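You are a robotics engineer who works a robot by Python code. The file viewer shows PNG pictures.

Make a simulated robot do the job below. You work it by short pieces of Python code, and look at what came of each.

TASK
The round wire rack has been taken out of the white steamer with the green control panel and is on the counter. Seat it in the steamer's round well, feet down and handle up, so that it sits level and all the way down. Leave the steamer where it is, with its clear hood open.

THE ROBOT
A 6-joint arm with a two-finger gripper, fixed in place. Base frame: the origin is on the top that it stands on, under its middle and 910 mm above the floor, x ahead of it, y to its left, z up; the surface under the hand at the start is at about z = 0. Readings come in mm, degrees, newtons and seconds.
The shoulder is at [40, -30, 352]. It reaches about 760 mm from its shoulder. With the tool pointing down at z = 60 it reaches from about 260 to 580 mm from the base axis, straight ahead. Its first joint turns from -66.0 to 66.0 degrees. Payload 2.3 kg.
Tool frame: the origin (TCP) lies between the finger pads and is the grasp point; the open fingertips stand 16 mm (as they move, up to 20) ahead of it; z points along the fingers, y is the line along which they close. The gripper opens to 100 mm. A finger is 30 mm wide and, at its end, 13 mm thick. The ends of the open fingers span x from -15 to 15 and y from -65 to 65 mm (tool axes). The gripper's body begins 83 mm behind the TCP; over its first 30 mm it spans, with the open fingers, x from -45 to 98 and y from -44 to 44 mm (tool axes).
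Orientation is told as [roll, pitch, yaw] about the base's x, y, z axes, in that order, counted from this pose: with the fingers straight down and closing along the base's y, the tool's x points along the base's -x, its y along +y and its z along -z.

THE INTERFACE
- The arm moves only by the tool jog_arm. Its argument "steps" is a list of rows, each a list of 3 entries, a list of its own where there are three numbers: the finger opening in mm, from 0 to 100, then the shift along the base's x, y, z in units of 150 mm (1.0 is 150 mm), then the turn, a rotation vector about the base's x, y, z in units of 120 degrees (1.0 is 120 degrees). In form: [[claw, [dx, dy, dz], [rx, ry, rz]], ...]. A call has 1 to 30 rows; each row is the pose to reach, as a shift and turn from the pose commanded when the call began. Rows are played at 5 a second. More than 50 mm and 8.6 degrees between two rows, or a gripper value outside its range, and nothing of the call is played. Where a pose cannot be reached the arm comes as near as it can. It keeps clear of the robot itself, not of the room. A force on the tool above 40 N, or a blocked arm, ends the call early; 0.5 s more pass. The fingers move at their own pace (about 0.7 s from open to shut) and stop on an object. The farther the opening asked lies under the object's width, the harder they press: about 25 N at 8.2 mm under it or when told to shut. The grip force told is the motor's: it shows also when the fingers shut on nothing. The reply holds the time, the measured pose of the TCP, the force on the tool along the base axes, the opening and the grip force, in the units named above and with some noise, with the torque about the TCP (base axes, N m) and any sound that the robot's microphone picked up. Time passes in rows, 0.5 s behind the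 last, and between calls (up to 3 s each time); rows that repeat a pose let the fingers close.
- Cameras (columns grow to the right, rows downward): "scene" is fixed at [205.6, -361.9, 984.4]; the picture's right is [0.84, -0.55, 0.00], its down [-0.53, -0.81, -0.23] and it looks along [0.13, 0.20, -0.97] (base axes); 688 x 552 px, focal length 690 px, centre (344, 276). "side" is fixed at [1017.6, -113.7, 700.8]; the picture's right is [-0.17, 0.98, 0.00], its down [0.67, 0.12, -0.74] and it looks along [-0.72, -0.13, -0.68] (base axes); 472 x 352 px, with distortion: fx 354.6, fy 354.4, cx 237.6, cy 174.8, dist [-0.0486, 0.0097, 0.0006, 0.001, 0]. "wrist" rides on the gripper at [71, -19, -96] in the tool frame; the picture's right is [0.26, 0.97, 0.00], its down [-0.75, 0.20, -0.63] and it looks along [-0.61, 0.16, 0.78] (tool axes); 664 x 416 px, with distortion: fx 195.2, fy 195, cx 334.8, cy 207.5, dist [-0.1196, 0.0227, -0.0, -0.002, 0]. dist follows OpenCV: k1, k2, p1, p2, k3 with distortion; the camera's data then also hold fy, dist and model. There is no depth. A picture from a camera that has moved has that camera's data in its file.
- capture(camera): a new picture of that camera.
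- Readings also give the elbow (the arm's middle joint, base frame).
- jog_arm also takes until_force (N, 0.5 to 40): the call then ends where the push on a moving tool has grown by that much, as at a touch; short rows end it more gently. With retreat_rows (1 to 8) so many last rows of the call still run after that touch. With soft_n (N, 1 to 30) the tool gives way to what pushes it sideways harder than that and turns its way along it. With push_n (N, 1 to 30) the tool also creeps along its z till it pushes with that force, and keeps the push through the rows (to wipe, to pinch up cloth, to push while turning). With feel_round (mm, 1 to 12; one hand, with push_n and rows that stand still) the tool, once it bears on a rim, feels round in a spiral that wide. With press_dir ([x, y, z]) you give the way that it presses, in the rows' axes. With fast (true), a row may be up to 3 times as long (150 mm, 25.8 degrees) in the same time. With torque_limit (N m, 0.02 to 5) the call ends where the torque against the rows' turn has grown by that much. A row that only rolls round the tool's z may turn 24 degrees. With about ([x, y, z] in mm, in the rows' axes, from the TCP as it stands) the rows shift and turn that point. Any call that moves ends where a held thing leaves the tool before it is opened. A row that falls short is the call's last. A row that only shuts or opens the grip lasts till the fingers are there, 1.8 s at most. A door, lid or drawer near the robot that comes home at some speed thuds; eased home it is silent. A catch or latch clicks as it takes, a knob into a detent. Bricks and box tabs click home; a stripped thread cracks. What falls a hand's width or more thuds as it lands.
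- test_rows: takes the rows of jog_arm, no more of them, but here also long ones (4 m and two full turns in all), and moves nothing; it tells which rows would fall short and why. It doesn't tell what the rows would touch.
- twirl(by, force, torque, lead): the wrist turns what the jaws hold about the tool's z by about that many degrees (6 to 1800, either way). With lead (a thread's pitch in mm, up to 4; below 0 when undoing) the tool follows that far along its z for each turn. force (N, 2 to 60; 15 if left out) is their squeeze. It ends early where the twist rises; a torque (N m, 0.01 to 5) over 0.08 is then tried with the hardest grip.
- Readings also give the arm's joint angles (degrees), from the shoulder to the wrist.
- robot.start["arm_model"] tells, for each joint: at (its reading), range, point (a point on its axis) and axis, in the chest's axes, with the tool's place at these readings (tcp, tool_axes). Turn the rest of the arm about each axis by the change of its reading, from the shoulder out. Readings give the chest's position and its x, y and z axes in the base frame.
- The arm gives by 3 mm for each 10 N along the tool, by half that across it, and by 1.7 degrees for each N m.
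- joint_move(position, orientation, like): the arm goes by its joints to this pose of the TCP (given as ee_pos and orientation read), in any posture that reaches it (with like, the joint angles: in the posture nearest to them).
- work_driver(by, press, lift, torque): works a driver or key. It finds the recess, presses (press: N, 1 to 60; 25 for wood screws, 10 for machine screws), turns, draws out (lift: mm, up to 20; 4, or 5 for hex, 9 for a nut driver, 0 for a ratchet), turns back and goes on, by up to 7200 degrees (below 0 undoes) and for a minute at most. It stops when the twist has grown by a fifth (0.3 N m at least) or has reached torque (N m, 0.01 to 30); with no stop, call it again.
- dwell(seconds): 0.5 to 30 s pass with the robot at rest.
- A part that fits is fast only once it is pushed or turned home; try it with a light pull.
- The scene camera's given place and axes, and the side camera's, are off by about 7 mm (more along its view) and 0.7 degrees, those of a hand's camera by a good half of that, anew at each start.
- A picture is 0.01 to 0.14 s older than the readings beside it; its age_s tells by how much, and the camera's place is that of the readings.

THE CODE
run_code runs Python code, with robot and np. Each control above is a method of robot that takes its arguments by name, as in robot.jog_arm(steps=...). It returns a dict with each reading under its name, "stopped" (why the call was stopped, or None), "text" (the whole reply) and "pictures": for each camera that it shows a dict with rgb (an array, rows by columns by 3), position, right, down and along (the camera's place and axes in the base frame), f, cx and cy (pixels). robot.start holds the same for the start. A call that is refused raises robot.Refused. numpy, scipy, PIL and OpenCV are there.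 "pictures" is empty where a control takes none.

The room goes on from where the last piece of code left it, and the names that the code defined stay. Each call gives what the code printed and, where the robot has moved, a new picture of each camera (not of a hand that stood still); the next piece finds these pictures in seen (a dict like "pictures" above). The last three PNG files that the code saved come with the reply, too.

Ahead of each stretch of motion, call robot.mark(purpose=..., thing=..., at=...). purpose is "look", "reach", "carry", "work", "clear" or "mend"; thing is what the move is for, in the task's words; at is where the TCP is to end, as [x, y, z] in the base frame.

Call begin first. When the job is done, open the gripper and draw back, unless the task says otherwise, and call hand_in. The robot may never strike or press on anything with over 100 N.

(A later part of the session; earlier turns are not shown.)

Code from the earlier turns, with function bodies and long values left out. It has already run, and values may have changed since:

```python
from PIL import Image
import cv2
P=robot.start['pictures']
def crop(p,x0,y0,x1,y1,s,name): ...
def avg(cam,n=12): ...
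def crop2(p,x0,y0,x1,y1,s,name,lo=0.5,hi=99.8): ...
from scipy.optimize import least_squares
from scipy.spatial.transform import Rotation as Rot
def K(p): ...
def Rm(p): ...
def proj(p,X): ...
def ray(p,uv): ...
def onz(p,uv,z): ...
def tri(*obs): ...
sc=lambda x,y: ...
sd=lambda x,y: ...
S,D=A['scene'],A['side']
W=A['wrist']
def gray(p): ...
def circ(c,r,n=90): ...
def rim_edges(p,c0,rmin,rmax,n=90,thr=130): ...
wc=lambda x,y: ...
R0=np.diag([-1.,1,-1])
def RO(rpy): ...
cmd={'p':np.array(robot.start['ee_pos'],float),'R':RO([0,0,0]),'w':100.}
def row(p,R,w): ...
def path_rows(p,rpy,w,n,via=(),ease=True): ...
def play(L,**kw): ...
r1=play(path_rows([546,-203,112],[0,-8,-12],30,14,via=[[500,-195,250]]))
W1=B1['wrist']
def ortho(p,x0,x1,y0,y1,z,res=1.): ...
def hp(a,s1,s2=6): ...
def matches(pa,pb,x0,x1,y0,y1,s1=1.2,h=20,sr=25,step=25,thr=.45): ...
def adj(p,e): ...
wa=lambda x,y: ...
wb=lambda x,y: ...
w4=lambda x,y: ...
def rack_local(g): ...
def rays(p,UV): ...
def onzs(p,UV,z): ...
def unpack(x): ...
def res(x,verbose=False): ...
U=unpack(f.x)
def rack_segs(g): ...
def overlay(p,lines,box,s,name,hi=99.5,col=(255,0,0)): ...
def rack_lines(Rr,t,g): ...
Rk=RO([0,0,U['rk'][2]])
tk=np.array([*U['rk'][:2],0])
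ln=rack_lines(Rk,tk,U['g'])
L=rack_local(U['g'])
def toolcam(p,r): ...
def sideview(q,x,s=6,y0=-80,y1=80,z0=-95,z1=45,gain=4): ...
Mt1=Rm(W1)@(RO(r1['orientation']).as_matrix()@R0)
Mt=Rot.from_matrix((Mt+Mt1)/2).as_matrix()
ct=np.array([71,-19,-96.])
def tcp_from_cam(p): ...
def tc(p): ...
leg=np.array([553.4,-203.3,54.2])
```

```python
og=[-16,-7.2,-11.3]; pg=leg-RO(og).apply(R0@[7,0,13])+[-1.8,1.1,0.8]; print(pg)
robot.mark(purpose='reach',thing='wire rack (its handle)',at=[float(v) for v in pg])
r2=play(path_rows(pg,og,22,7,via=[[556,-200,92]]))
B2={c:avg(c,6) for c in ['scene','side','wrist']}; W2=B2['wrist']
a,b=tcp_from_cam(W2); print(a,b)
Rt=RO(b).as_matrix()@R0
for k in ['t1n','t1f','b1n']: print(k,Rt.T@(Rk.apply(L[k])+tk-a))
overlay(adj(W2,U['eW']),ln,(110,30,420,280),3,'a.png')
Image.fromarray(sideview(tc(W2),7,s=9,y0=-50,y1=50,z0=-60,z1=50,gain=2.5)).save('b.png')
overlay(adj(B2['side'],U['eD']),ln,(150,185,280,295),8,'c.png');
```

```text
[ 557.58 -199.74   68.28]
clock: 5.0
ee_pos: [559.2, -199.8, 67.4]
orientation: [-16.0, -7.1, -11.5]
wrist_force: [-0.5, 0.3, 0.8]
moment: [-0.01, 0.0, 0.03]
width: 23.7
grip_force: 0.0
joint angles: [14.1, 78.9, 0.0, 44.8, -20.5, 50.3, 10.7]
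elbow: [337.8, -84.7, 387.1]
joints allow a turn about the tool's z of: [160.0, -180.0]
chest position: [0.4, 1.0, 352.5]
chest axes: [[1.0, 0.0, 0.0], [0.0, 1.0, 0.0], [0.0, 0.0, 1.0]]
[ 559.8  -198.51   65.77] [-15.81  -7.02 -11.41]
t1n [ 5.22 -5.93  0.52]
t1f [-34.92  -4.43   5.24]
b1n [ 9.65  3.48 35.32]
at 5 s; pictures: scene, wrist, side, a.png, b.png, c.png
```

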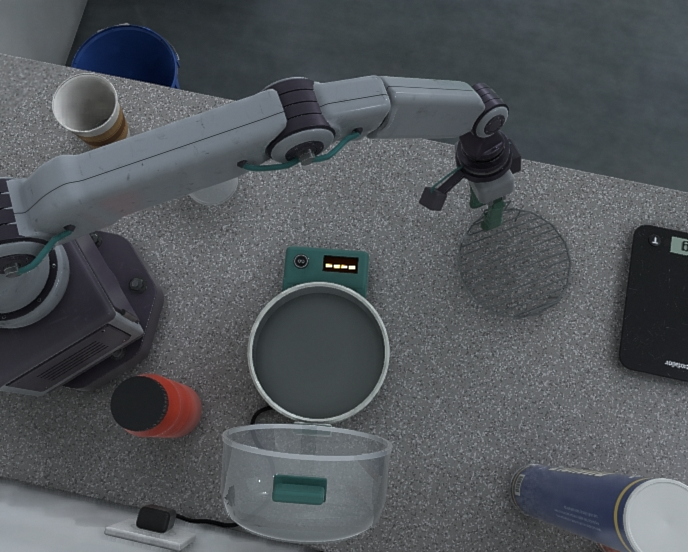

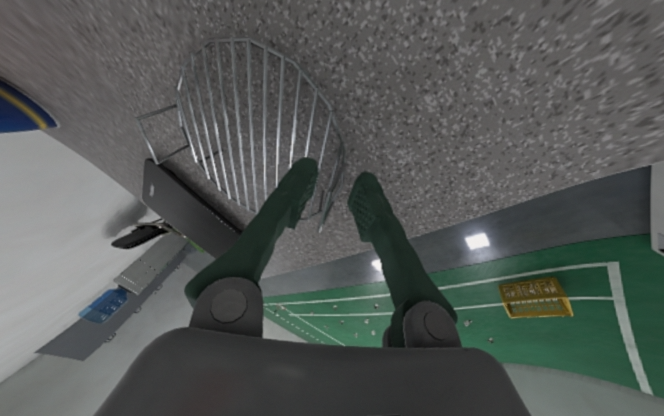

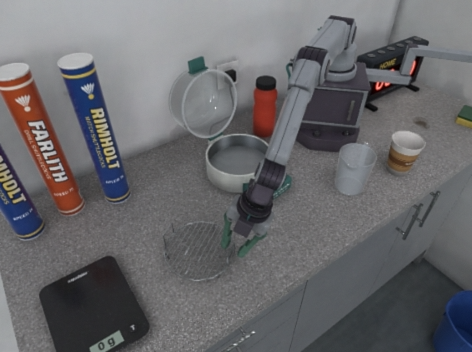

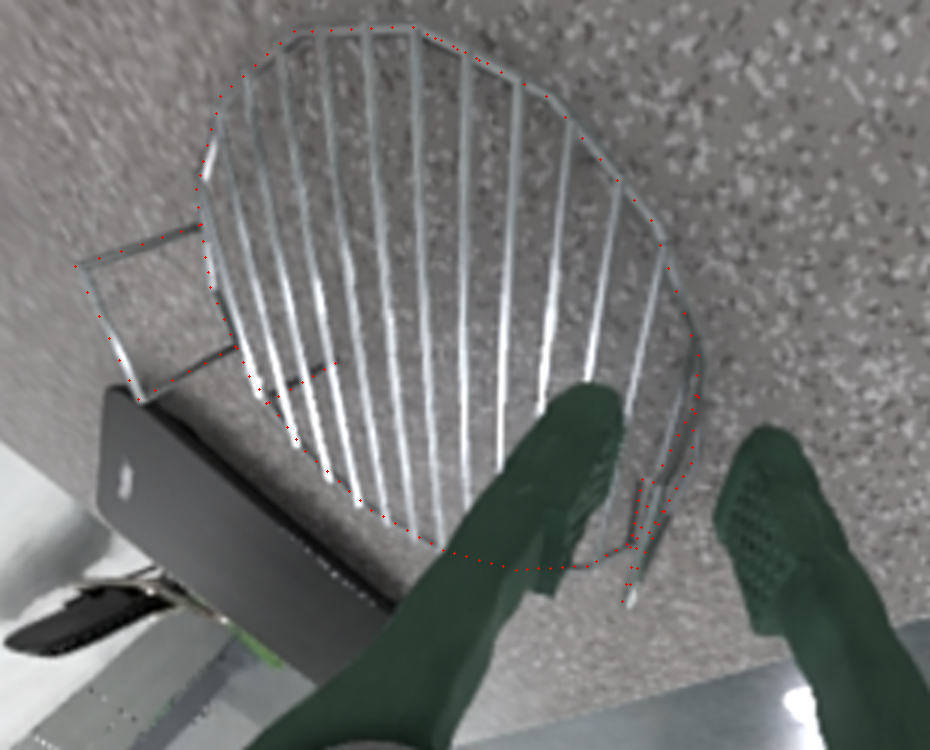

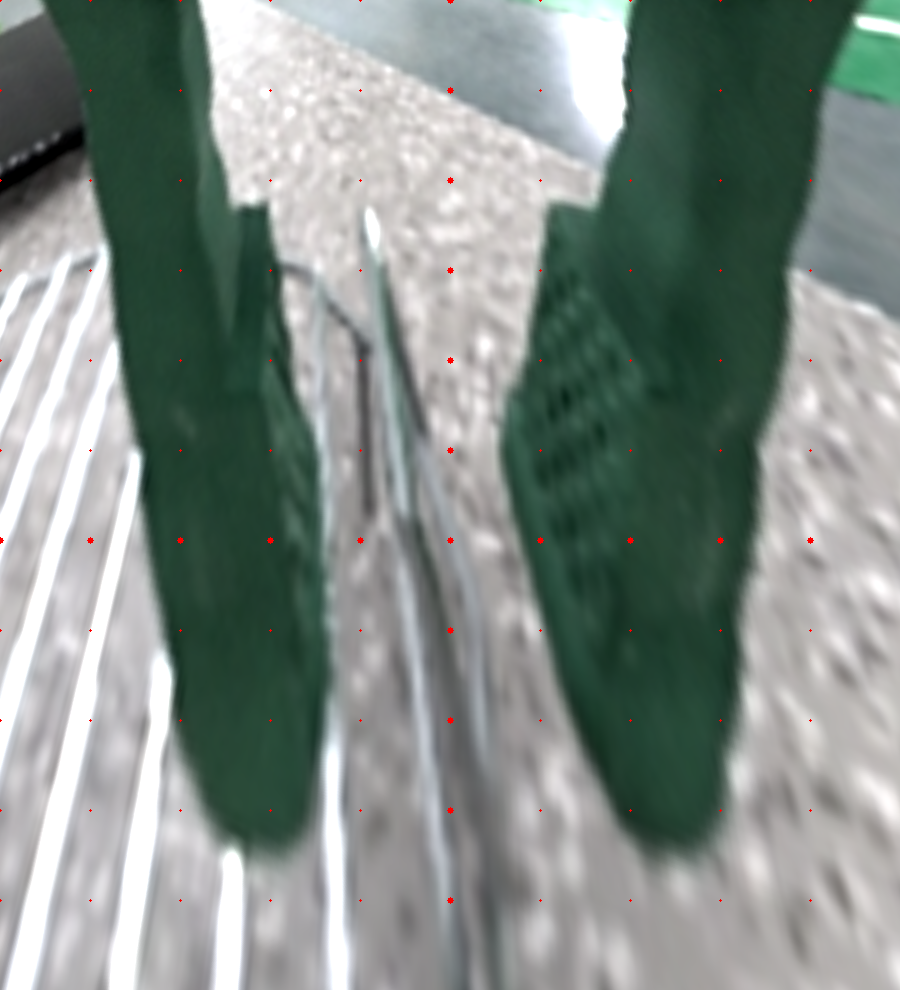

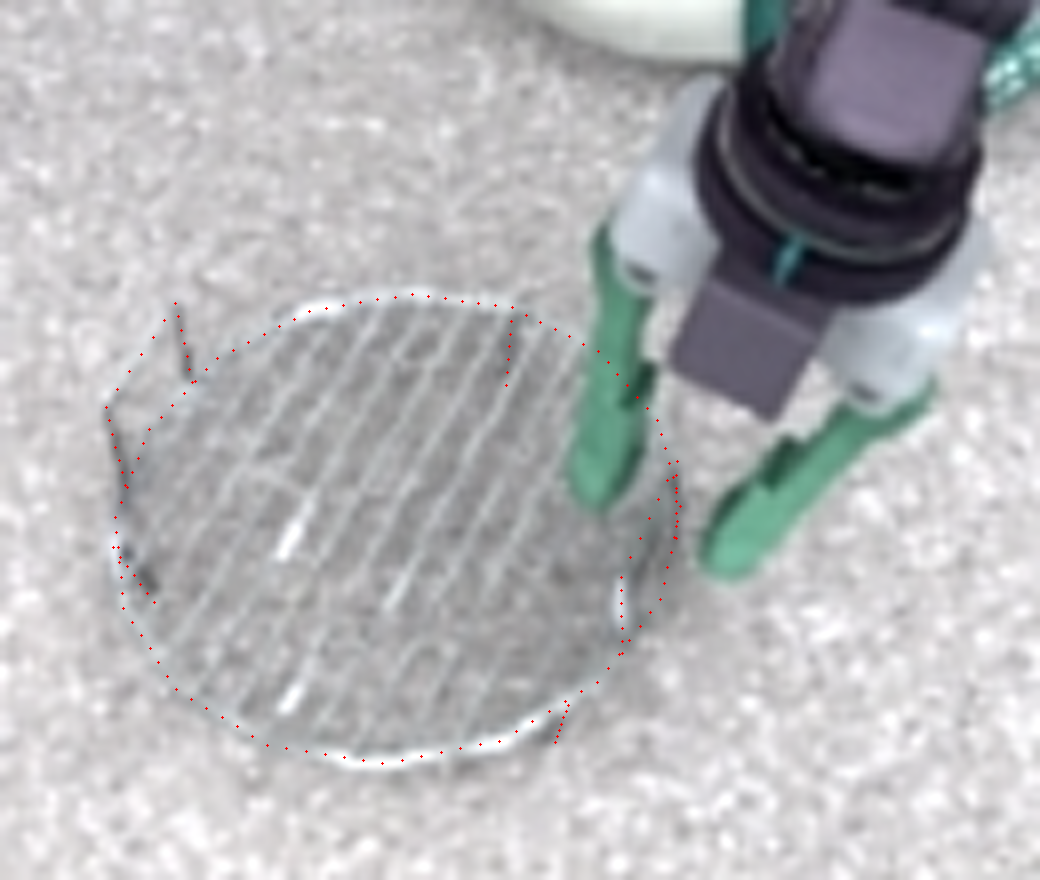

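```python
r3=play([(cmd['p'],cmd['R'],0.),(cmd['p'],cmd['R'],0.)])
B3={c:avg(c,6) for c in ['scene','side','wrist']}; W3=B3['wrist']
print(tcp_from_cam(W3))
overlay(adj(W3,U['eW']),ln,(110,30,420,280),3,'a.png')
Image.fromarray(sideview(tc(W3),7,s=9,y0=-50,y1=50,z0=-60,z1=50,gain=2.5)).save('b.png')
overlay(adj(B3['side'],U['eD']),ln,(150,185,280,295),8,'c.png');
```

```text
clock: 6.0
ee_pos: [559.1, -199.8, 67.0]
orientation: [-15.9, -7.0, -11.5]
wrist_force: [0.0, -1.3, 0.2]
mean force: [-0.12, -0.1, -0.03]
moment: [0.05, 0.01, -0.02]
width: 4.2
grip_force: 22.2
joint angles: [14.1, 78.9, 0.0, 44.8, -20.3, 50.3, 10.6]
elbow: [336.9, -87.0, 385.7]
joints allow a turn about the tool's z of: [160.0, -180.0]
chest position: [0.4, 1.0, 352.5]
chest axes: [[1.0, 0.0, 0.0], [0.0, 1.0, 0.0], [0.0, 0.0, 1.0]]
(array([ 559.68, -198.53,   65.4 ]), array([-15.71,  -6.98, -11.4 ]))
at 6 s; pictures: scene, wrist, side, a.png, b.png, c.png
```

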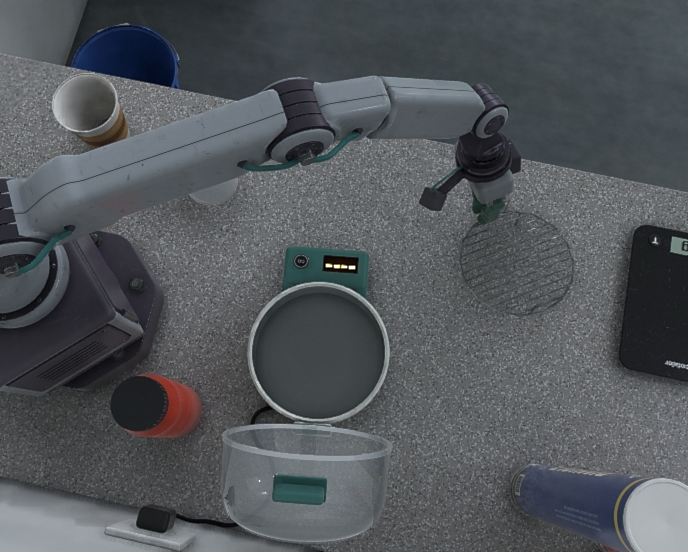

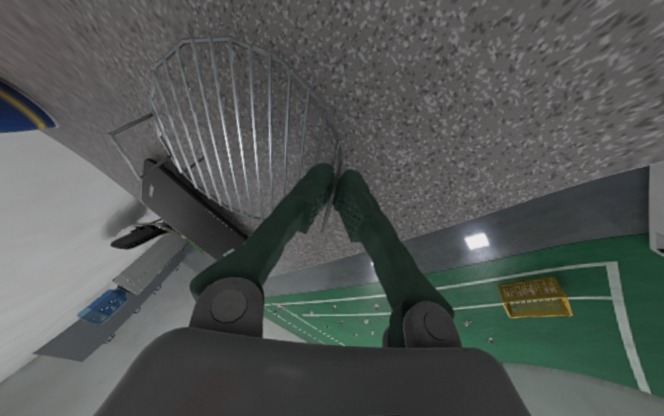

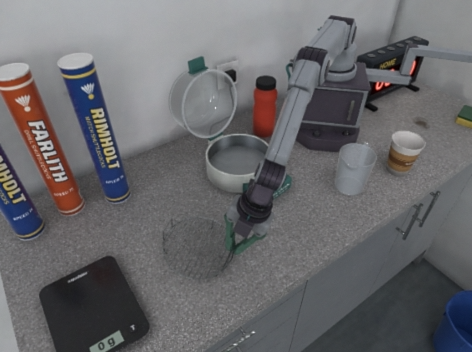

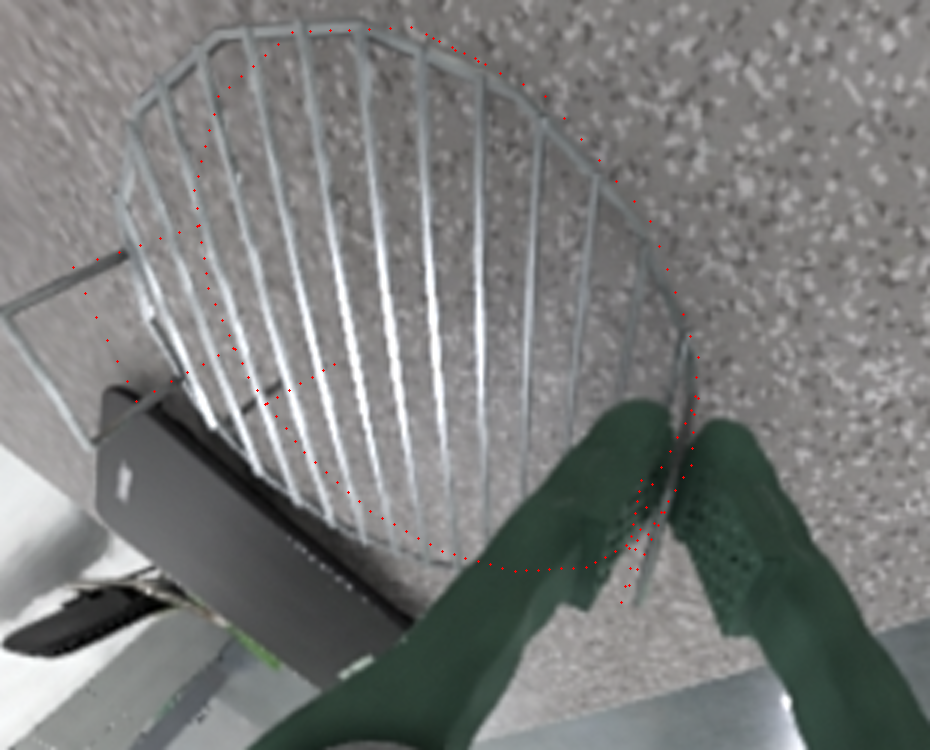

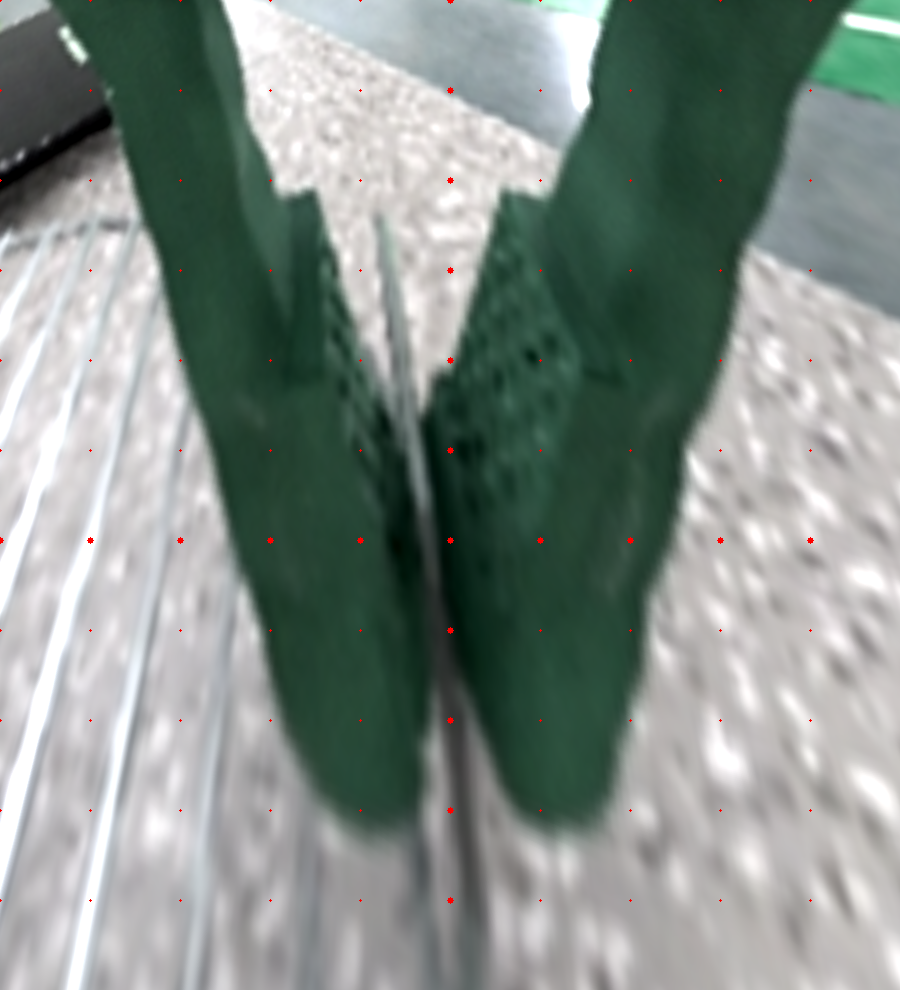

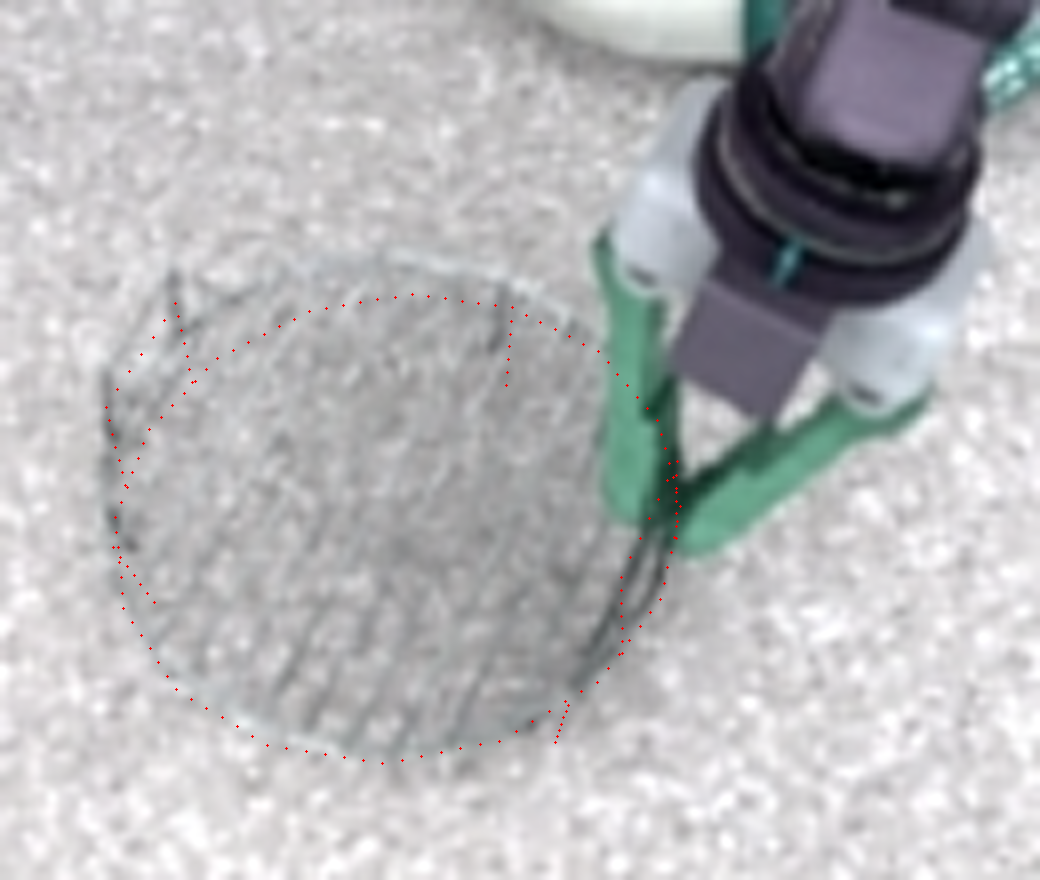

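```python
crop2(W3,100,25,250,195,6,'a.png',0,99.5)
crop2(W3,220,25,360,245,5,'b.png',0,99)
crop2(B3['scene'],440,185,590,335,7,'c.png');
```

```text
at 6 s; pictures: a.png, b.png, c.png
```

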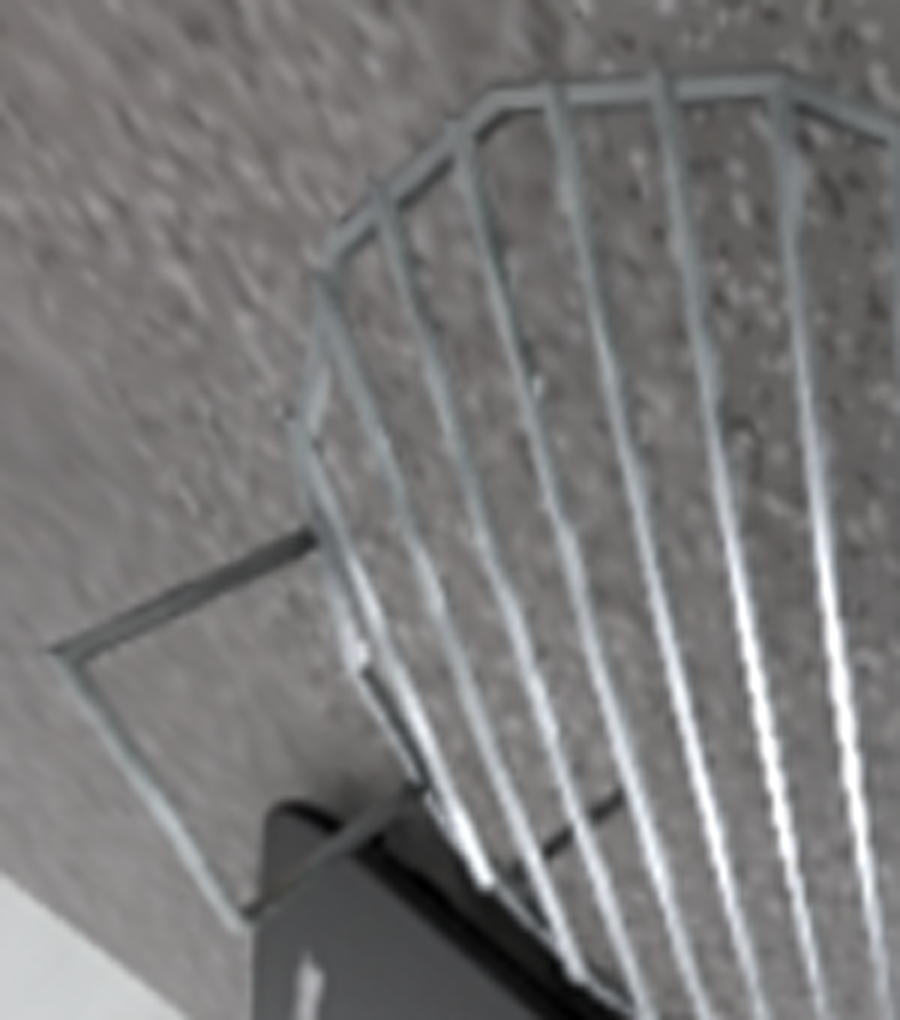

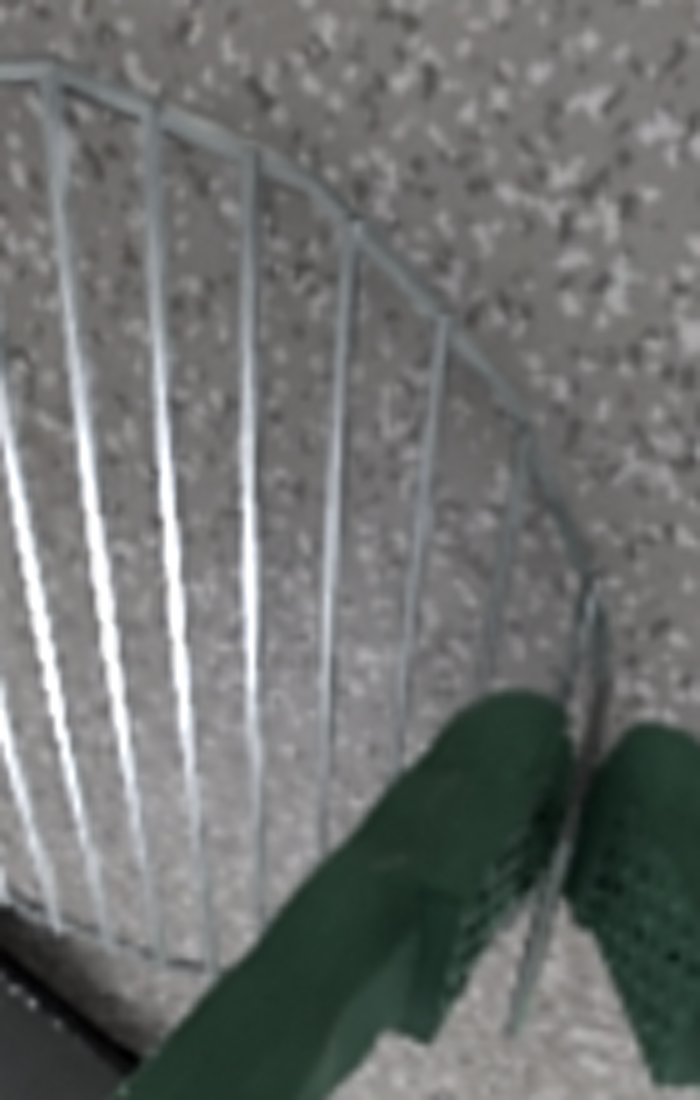

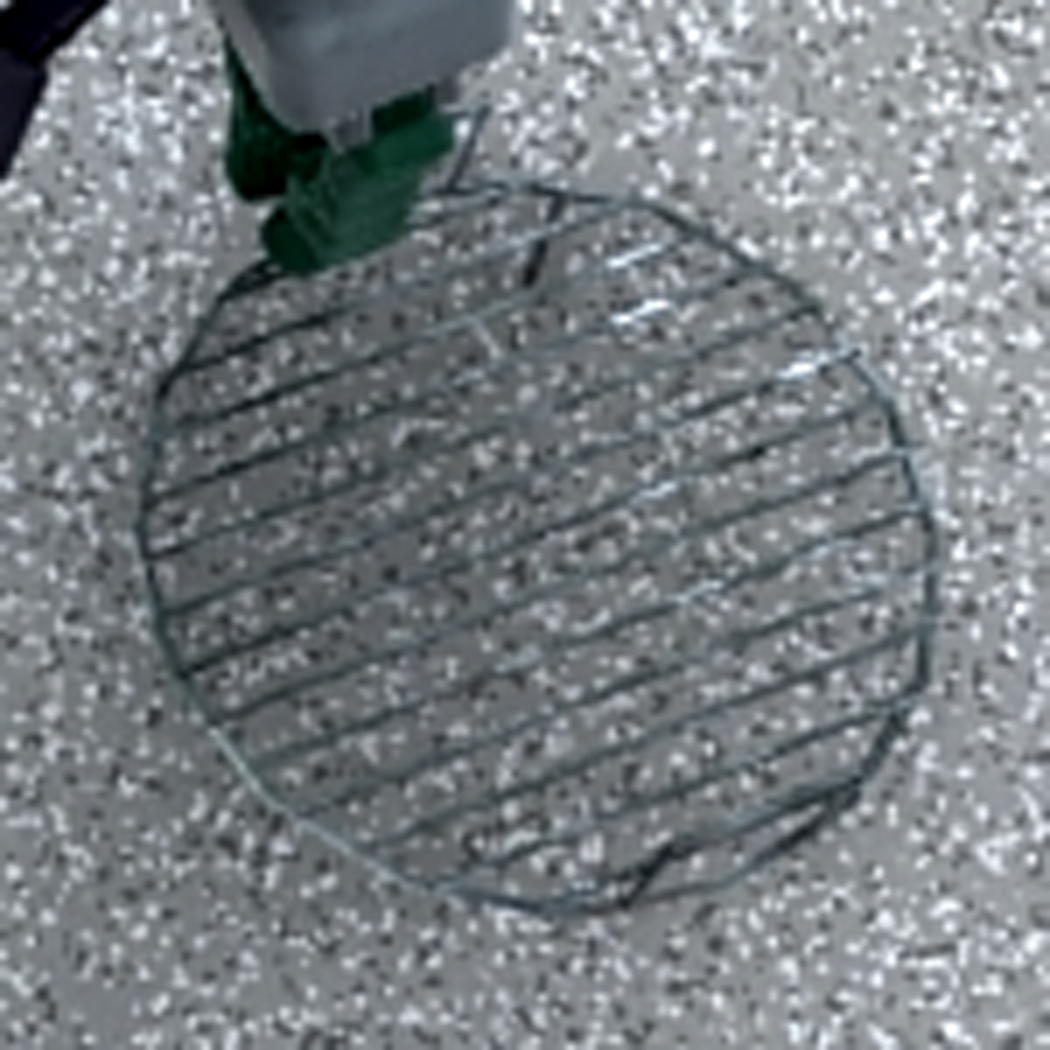

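```python
pa=lambda x,y:(100+(x+.5)/6-.5,25+(y+.5)/6-.5)
pb=lambda x,y:(220+(x+.5)/5-.5,25+(y+.5)/5-.5)
o3={'t2n':pa(60,658),'t2f':pa(240,922),'b2n':pa(322,535),'b2f':pa(420,790),'v12':pa(357,660),'v11':pa(302,432),'v10':pa(332,248),'v9':pa(497,102),'v8':pa(778,88),'v7':pb(305,180),'v6':pb(520,412),'t1f':pb(513,1033)}
s3={'t1f':sc(487,112),'f0':sc(530,285),'b1f':sc(450,190),'t2n':sc(665,850),'b2n':sc(630,902)}
def fitpose(obs,x0):
    def rr(x):
        R=RO(x[3:]); return np.concatenate([proj(c,R.apply(L[k])+x[:3])[0]-uv for c,o in obs for k,uv in o.items()])
    f=least_squares(rr,x0,loss='soft_l1'); print('pose',f.x,'rms',f.fun.std().round(2)); return f.x
x3=fitpose([(adj(W3,U['eW']),o3)],np.r_[tk,-10,0,-11])
x3=fitpose([(adj(W3,U['eW']),o3),(adj(S,U['eS']),s3)],x3)
a3,b3=tcp_from_cam(W3)
Rrel=RO(b3).inv()*RO(x3[3:]); trel=RO(b3).inv().apply(x3[:3]-a3); print(Rrel.as_euler('xyz',degrees=True),trel)
wellc=U['well'][:2]
for yaw in [-11,-20,-30,-40]:
    Rh=RO([0,0,yaw])*Rrel.inv(); ph=np.r_[wellc,29]-Rh.apply(trel)
    print(yaw,ph,Rh.as_euler('xyz',degrees=True),'cam',ph+Rh.apply(R0@[110,-19,-110]),robot.test_rows(steps=[row(ph+[0,0,75],Rh,0),row(ph,Rh,0),row(ph+[0,0,110],Rh,0)])['text'])
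# hood and bottle
s3c=lambda x,y:(215+(x+.5)/3-.5,235+(y+.5)/3-.5); d6=lambda x,y:(160+(x+.5)/6-.5,45+(y+.5)/6-.5)
Sa,Da=adj(S,U['eS']),adj(D,U['eD'])
print('hood handle',tri((Sa,s3c(335,730)),(Da,d6(180,172))),tri((Sa,s3c(178,720)),(Da,d6(290,138))))
print('hinge',onz(Sa,s3c(240,565),72),onz(Sa,s3c(350,572),72))
print('hood top',onz(Sa,s3c(265,660),255))
print('bottle',tri((Sa,(138,403)),(Da,d6(636,212))))
print('jug',tri((Sa,(200,150)),(Da,(357,154))))
overlay(adj(W3,U['eW']),rack_lines(RO(x3[3:]),x3[:3],U['g']),(100,20,410,280),3,'a.png');
```

```text
pose [ 555.52 -287.9    10.53   -7.8     3.17  -11.35] rms 1.23
pose [ 555.77 -288.85    9.99   -8.01    2.84  -11.26] rms 1.18
[7.94 9.41 2.83] [  7.19 -70.63 -78.77]
-11 [ 249.84 -161.99   95.57] [ -7.58  -9.7  -12.53] cam [ 124.7  -138.61  186.98] would fall short: row 2, 3 (row 2: joint 3 at its end (1 is at the shoulder); short by 75.0 mm and 0.0 degrees; another posture of the arm reaches the last pose)
-20 [ 262.76 -162.88   95.57] [ -7.58  -9.7  -21.53] cam [ 142.82 -120.22  186.98] every row is in reach
-30 [ 276.75 -166.22   95.57] [ -7.58  -9.7  -31.53] cam [ 166.04 -103.38  186.98] every row is in reach
-40 [ 289.95 -171.95   95.57] [ -7.58  -9.7  -41.53] cam [191.84 -90.84 186.98] every row is in reach
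hood handle (array([ 181.08, -385.75,  267.62]), [3.6, 3.6]) (array([ 137.13, -350.62,  265.4 ]), [0.4, 0.4])
hinge [ 174.34 -308.07   72.  ] [ 212.85 -336.41   72.  ]
hood top [ 171.68 -350.18  255.  ]
bottle (array([  41.02, -199.25,  192.47]), [0.4, 0.4])
jug (array([259.39,  68.84, 117.7 ]), [1.4, 1.4])
at 6 s; pictures: scene, wrist, side, a.png
```

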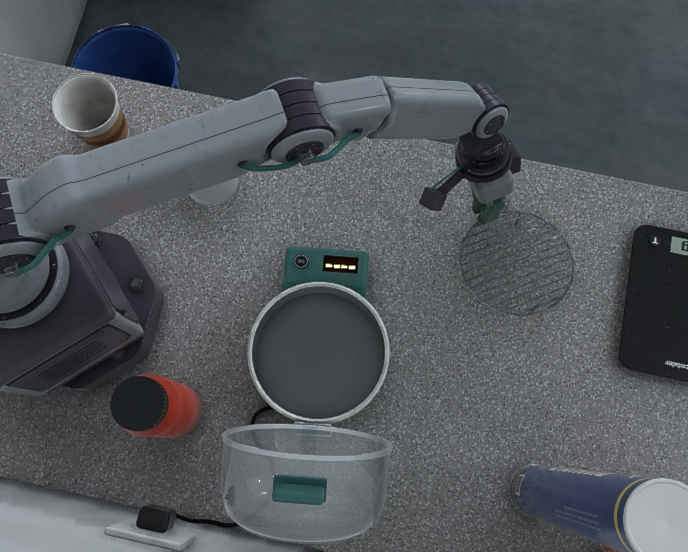

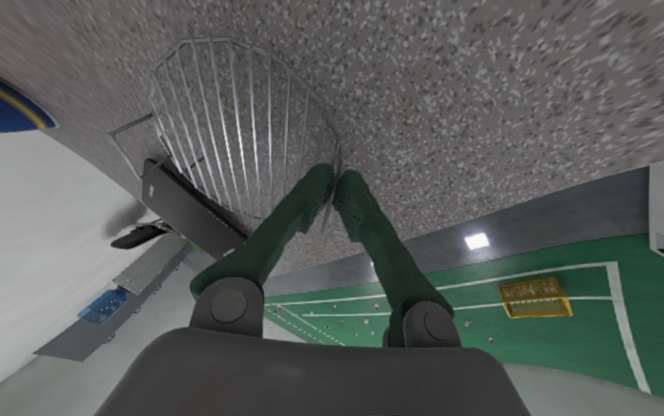

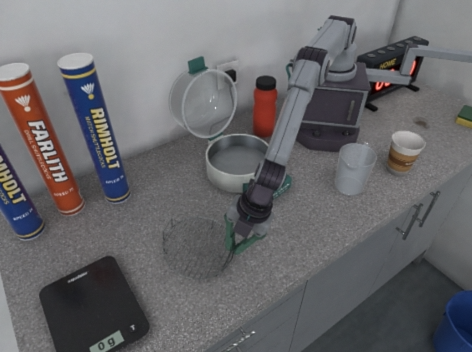

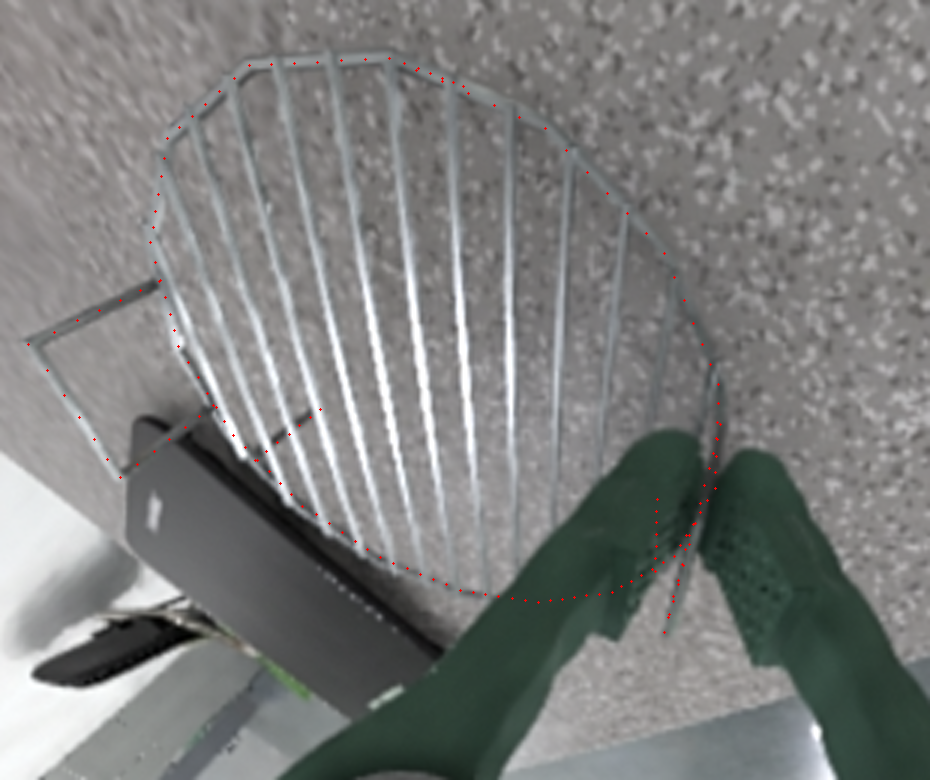

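```python
robot.mark(purpose='carry',thing='wire rack',at=[290,-172,96])
r4=play(path_rows([490,-185,172],[-8.5,-10,-19],0,9,via=[[557,-199,160]]))
B4={c:avg(c,6) for c in ['scene','side','wrist']}; W4=B4['wrist']
a4,b4=tcp_from_cam(W4); print(a4,b4)
def pred(a,b): return np.r_[a+RO(b).apply(trel),(RO(b)*Rrel).as_euler('xyz',degrees=True)]
x4=pred(a4,b4); print(x4)
ln4=rack_lines(RO(x4[3:]),x4[:3],U['g'])
overlay(adj(W4,U['eW']),ln4,(100,10,370,260),4,'a.png')
overlay(adj(B4['scene'],U['eS']),ln4,(400,160,580,340),5,'b.png')
overlay(adj(B4['side'],U['eD']),ln4,(150,140,290,270),7,'c.png');
```

```text
clock: 8.1
ee_pos: [490.1, -185.9, 170.8]
orientation: [-8.6, -10.0, -18.9]
wrist_force: [0.4, -0.2, -0.7]
moment: [0.05, -0.02, 0.0]
width: 4.2
grip_force: 22.5
joint angles: [17.2, 49.3, 0.0, 83.9, -14.5, 37.8, 13.3]
elbow: [279.5, -88.5, 527.3]
joints allow a turn about the tool's z of: [160.0, -180.0]
chest position: [0.4, 1.0, 352.5]
chest axes: [[1.0, 0.0, 0.0], [0.0, 1.0, 0.0], [0.0, 0.0, 1.0]]
[ 490.83 -185.14  170.48] [ -8.49 -10.01 -18.87]
[ 482.27 -268.33  105.28   -0.91   -0.28  -17.5 ]
at 8 s; pictures: scene, wrist, side, a.png, b.png, c.png
```

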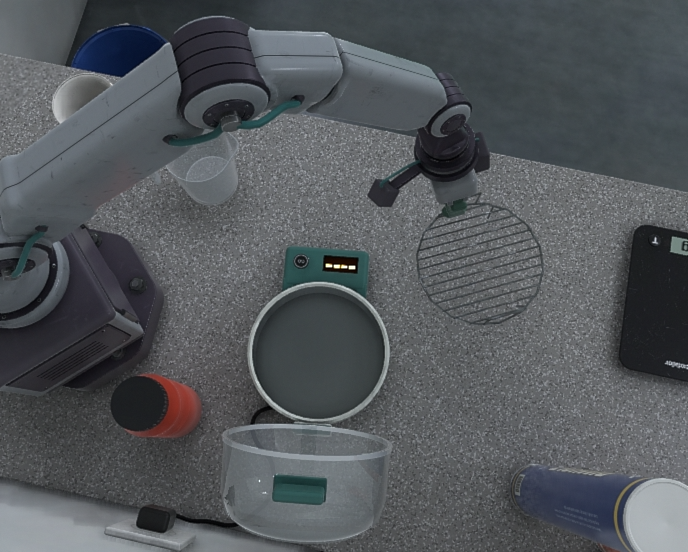

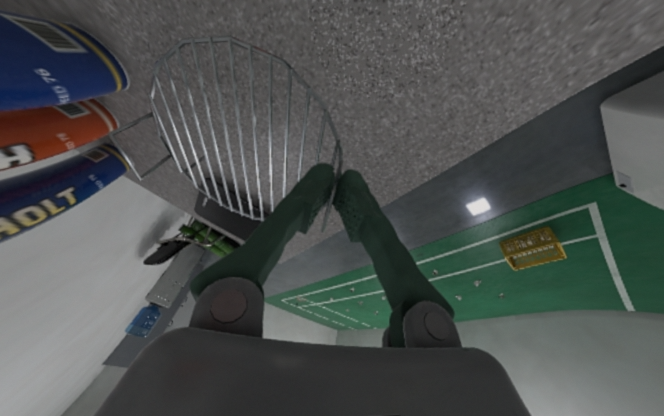

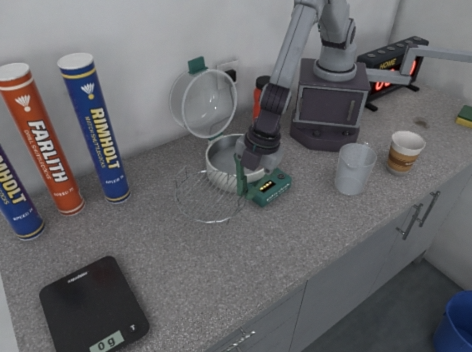

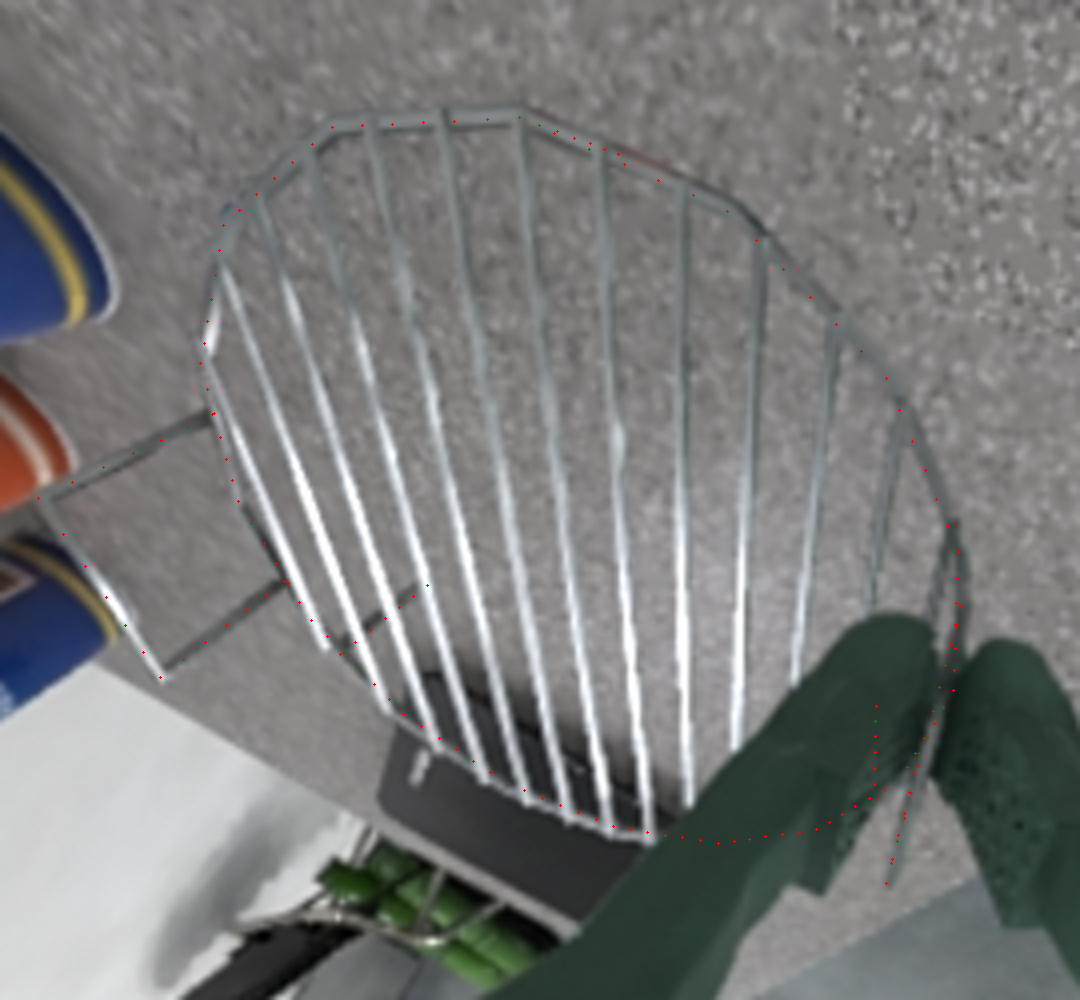

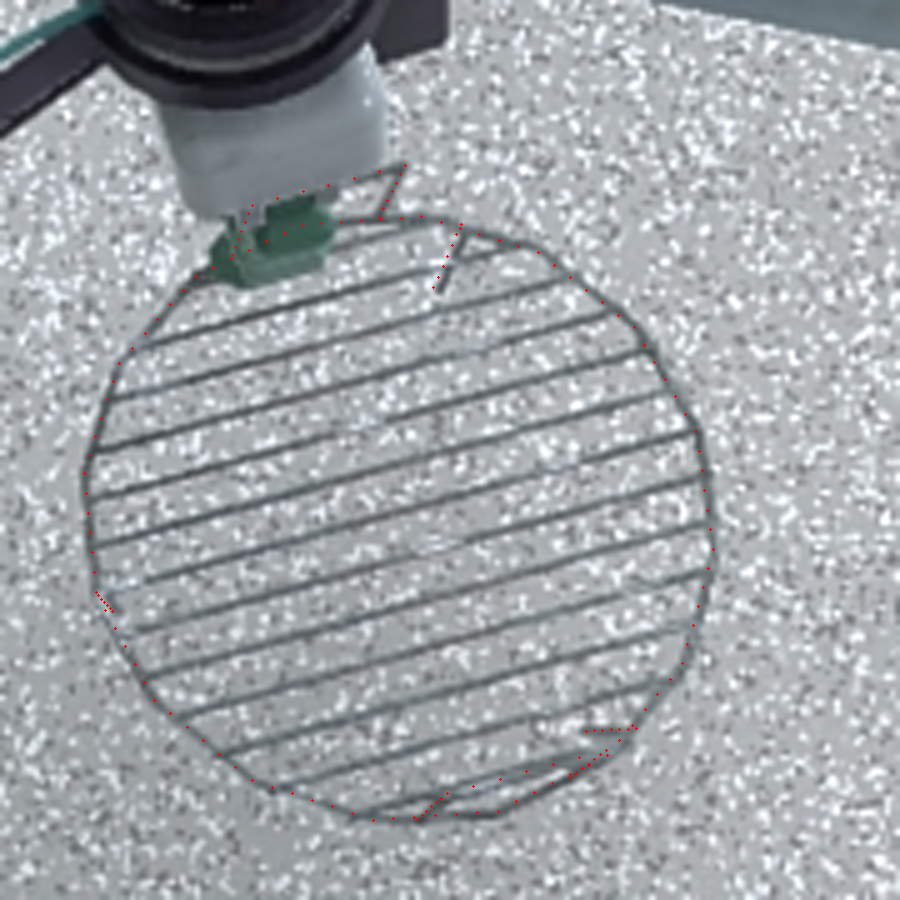

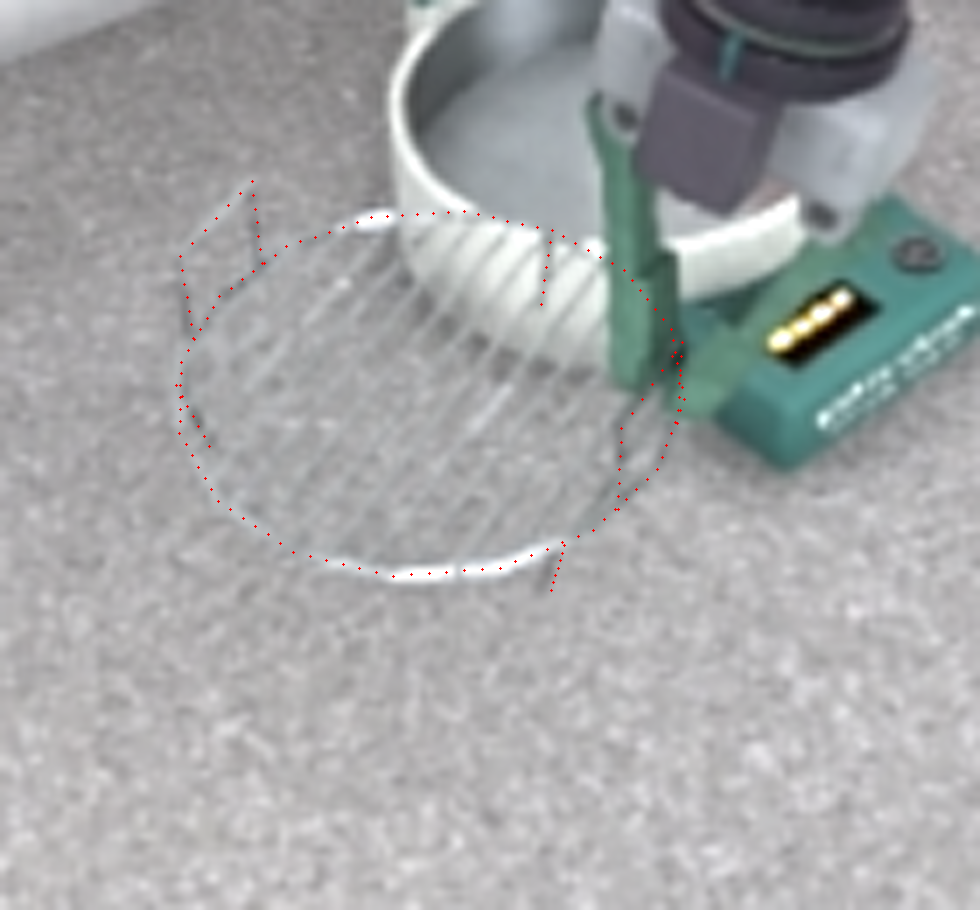

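```python
Rh=RO([0,0,-35])*Rrel.inv(); ph=np.r_[wellc,29]-Rh.apply(trel); print(ph,Rh.as_euler('xyz',degrees=True))
tgt=ph+[-0.8,-0.3,52]
Lr=path_rows(tgt,Rh,0,11,via=[[380,-170,182],[290,-166,185]])
print(robot.test_rows(steps=[row(*a) for a in Lr]+[row(ph-[0,0,5],Rh,0)])['text'])
robot.mark(purpose='carry',thing='wire rack',at=[float(v) for v in ph])
r5=play(Lr)
B5={c:avg(c,6) for c in ['scene','side','wrist']}; W5=B5['wrist']
a5,b5=tcp_from_cam(W5); print(a5,b5)
x5=pred(a5,b5); print(x5)
def show(B,x,sb=(235,265,405,435),db=(190,95,300,205)):
    l=rack_lines(RO(x[3:]),x[:3],U['g'])+[circ(U['well'][:3],U['well'][3])]
    overlay(adj(B['wrist'],U['eW']),l,(100,0,380,250),4,'a.png')
    overlay(adj(B['scene'],U['eS']),l,sb,6,'b.png')
    overlay(adj(B['side'],U['eD']),l,db,8,'c.png')
show(B5,x5)
```

```text
[ 283.48 -168.8    95.57] [ -7.58  -9.7  -36.53]
every row is in reach
clock: 10.7
ee_pos: [283.1, -168.9, 147.9]
orientation: [-7.3, -9.4, -36.5]
wrist_force: [0.0, 0.6, -0.5]
moment: [0.07, -0.04, -0.06]
width: 4.2
grip_force: 22.4
joint angles: [24.9, 32.1, 0.0, 137.3, -72.5, 9.5, 84.0]
elbow: [207.1, -96.5, 588.4]
joints allow a turn about the tool's z of: [90.0, -260.0]
chest position: [0.4, 1.0, 352.5]
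chest axes: [[1.0, 0.0, 0.0], [0.0, 1.0, 0.0], [0.0, 0.0, 1.0]]
[ 284.04 -168.38  146.58] [ -7.08  -9.25 -36.59]
[ 251.14 -243.34   79.18    0.5     0.44  -34.98]
at 11 s; pictures: scene, wrist, side, a.png, b.png, c.png
```

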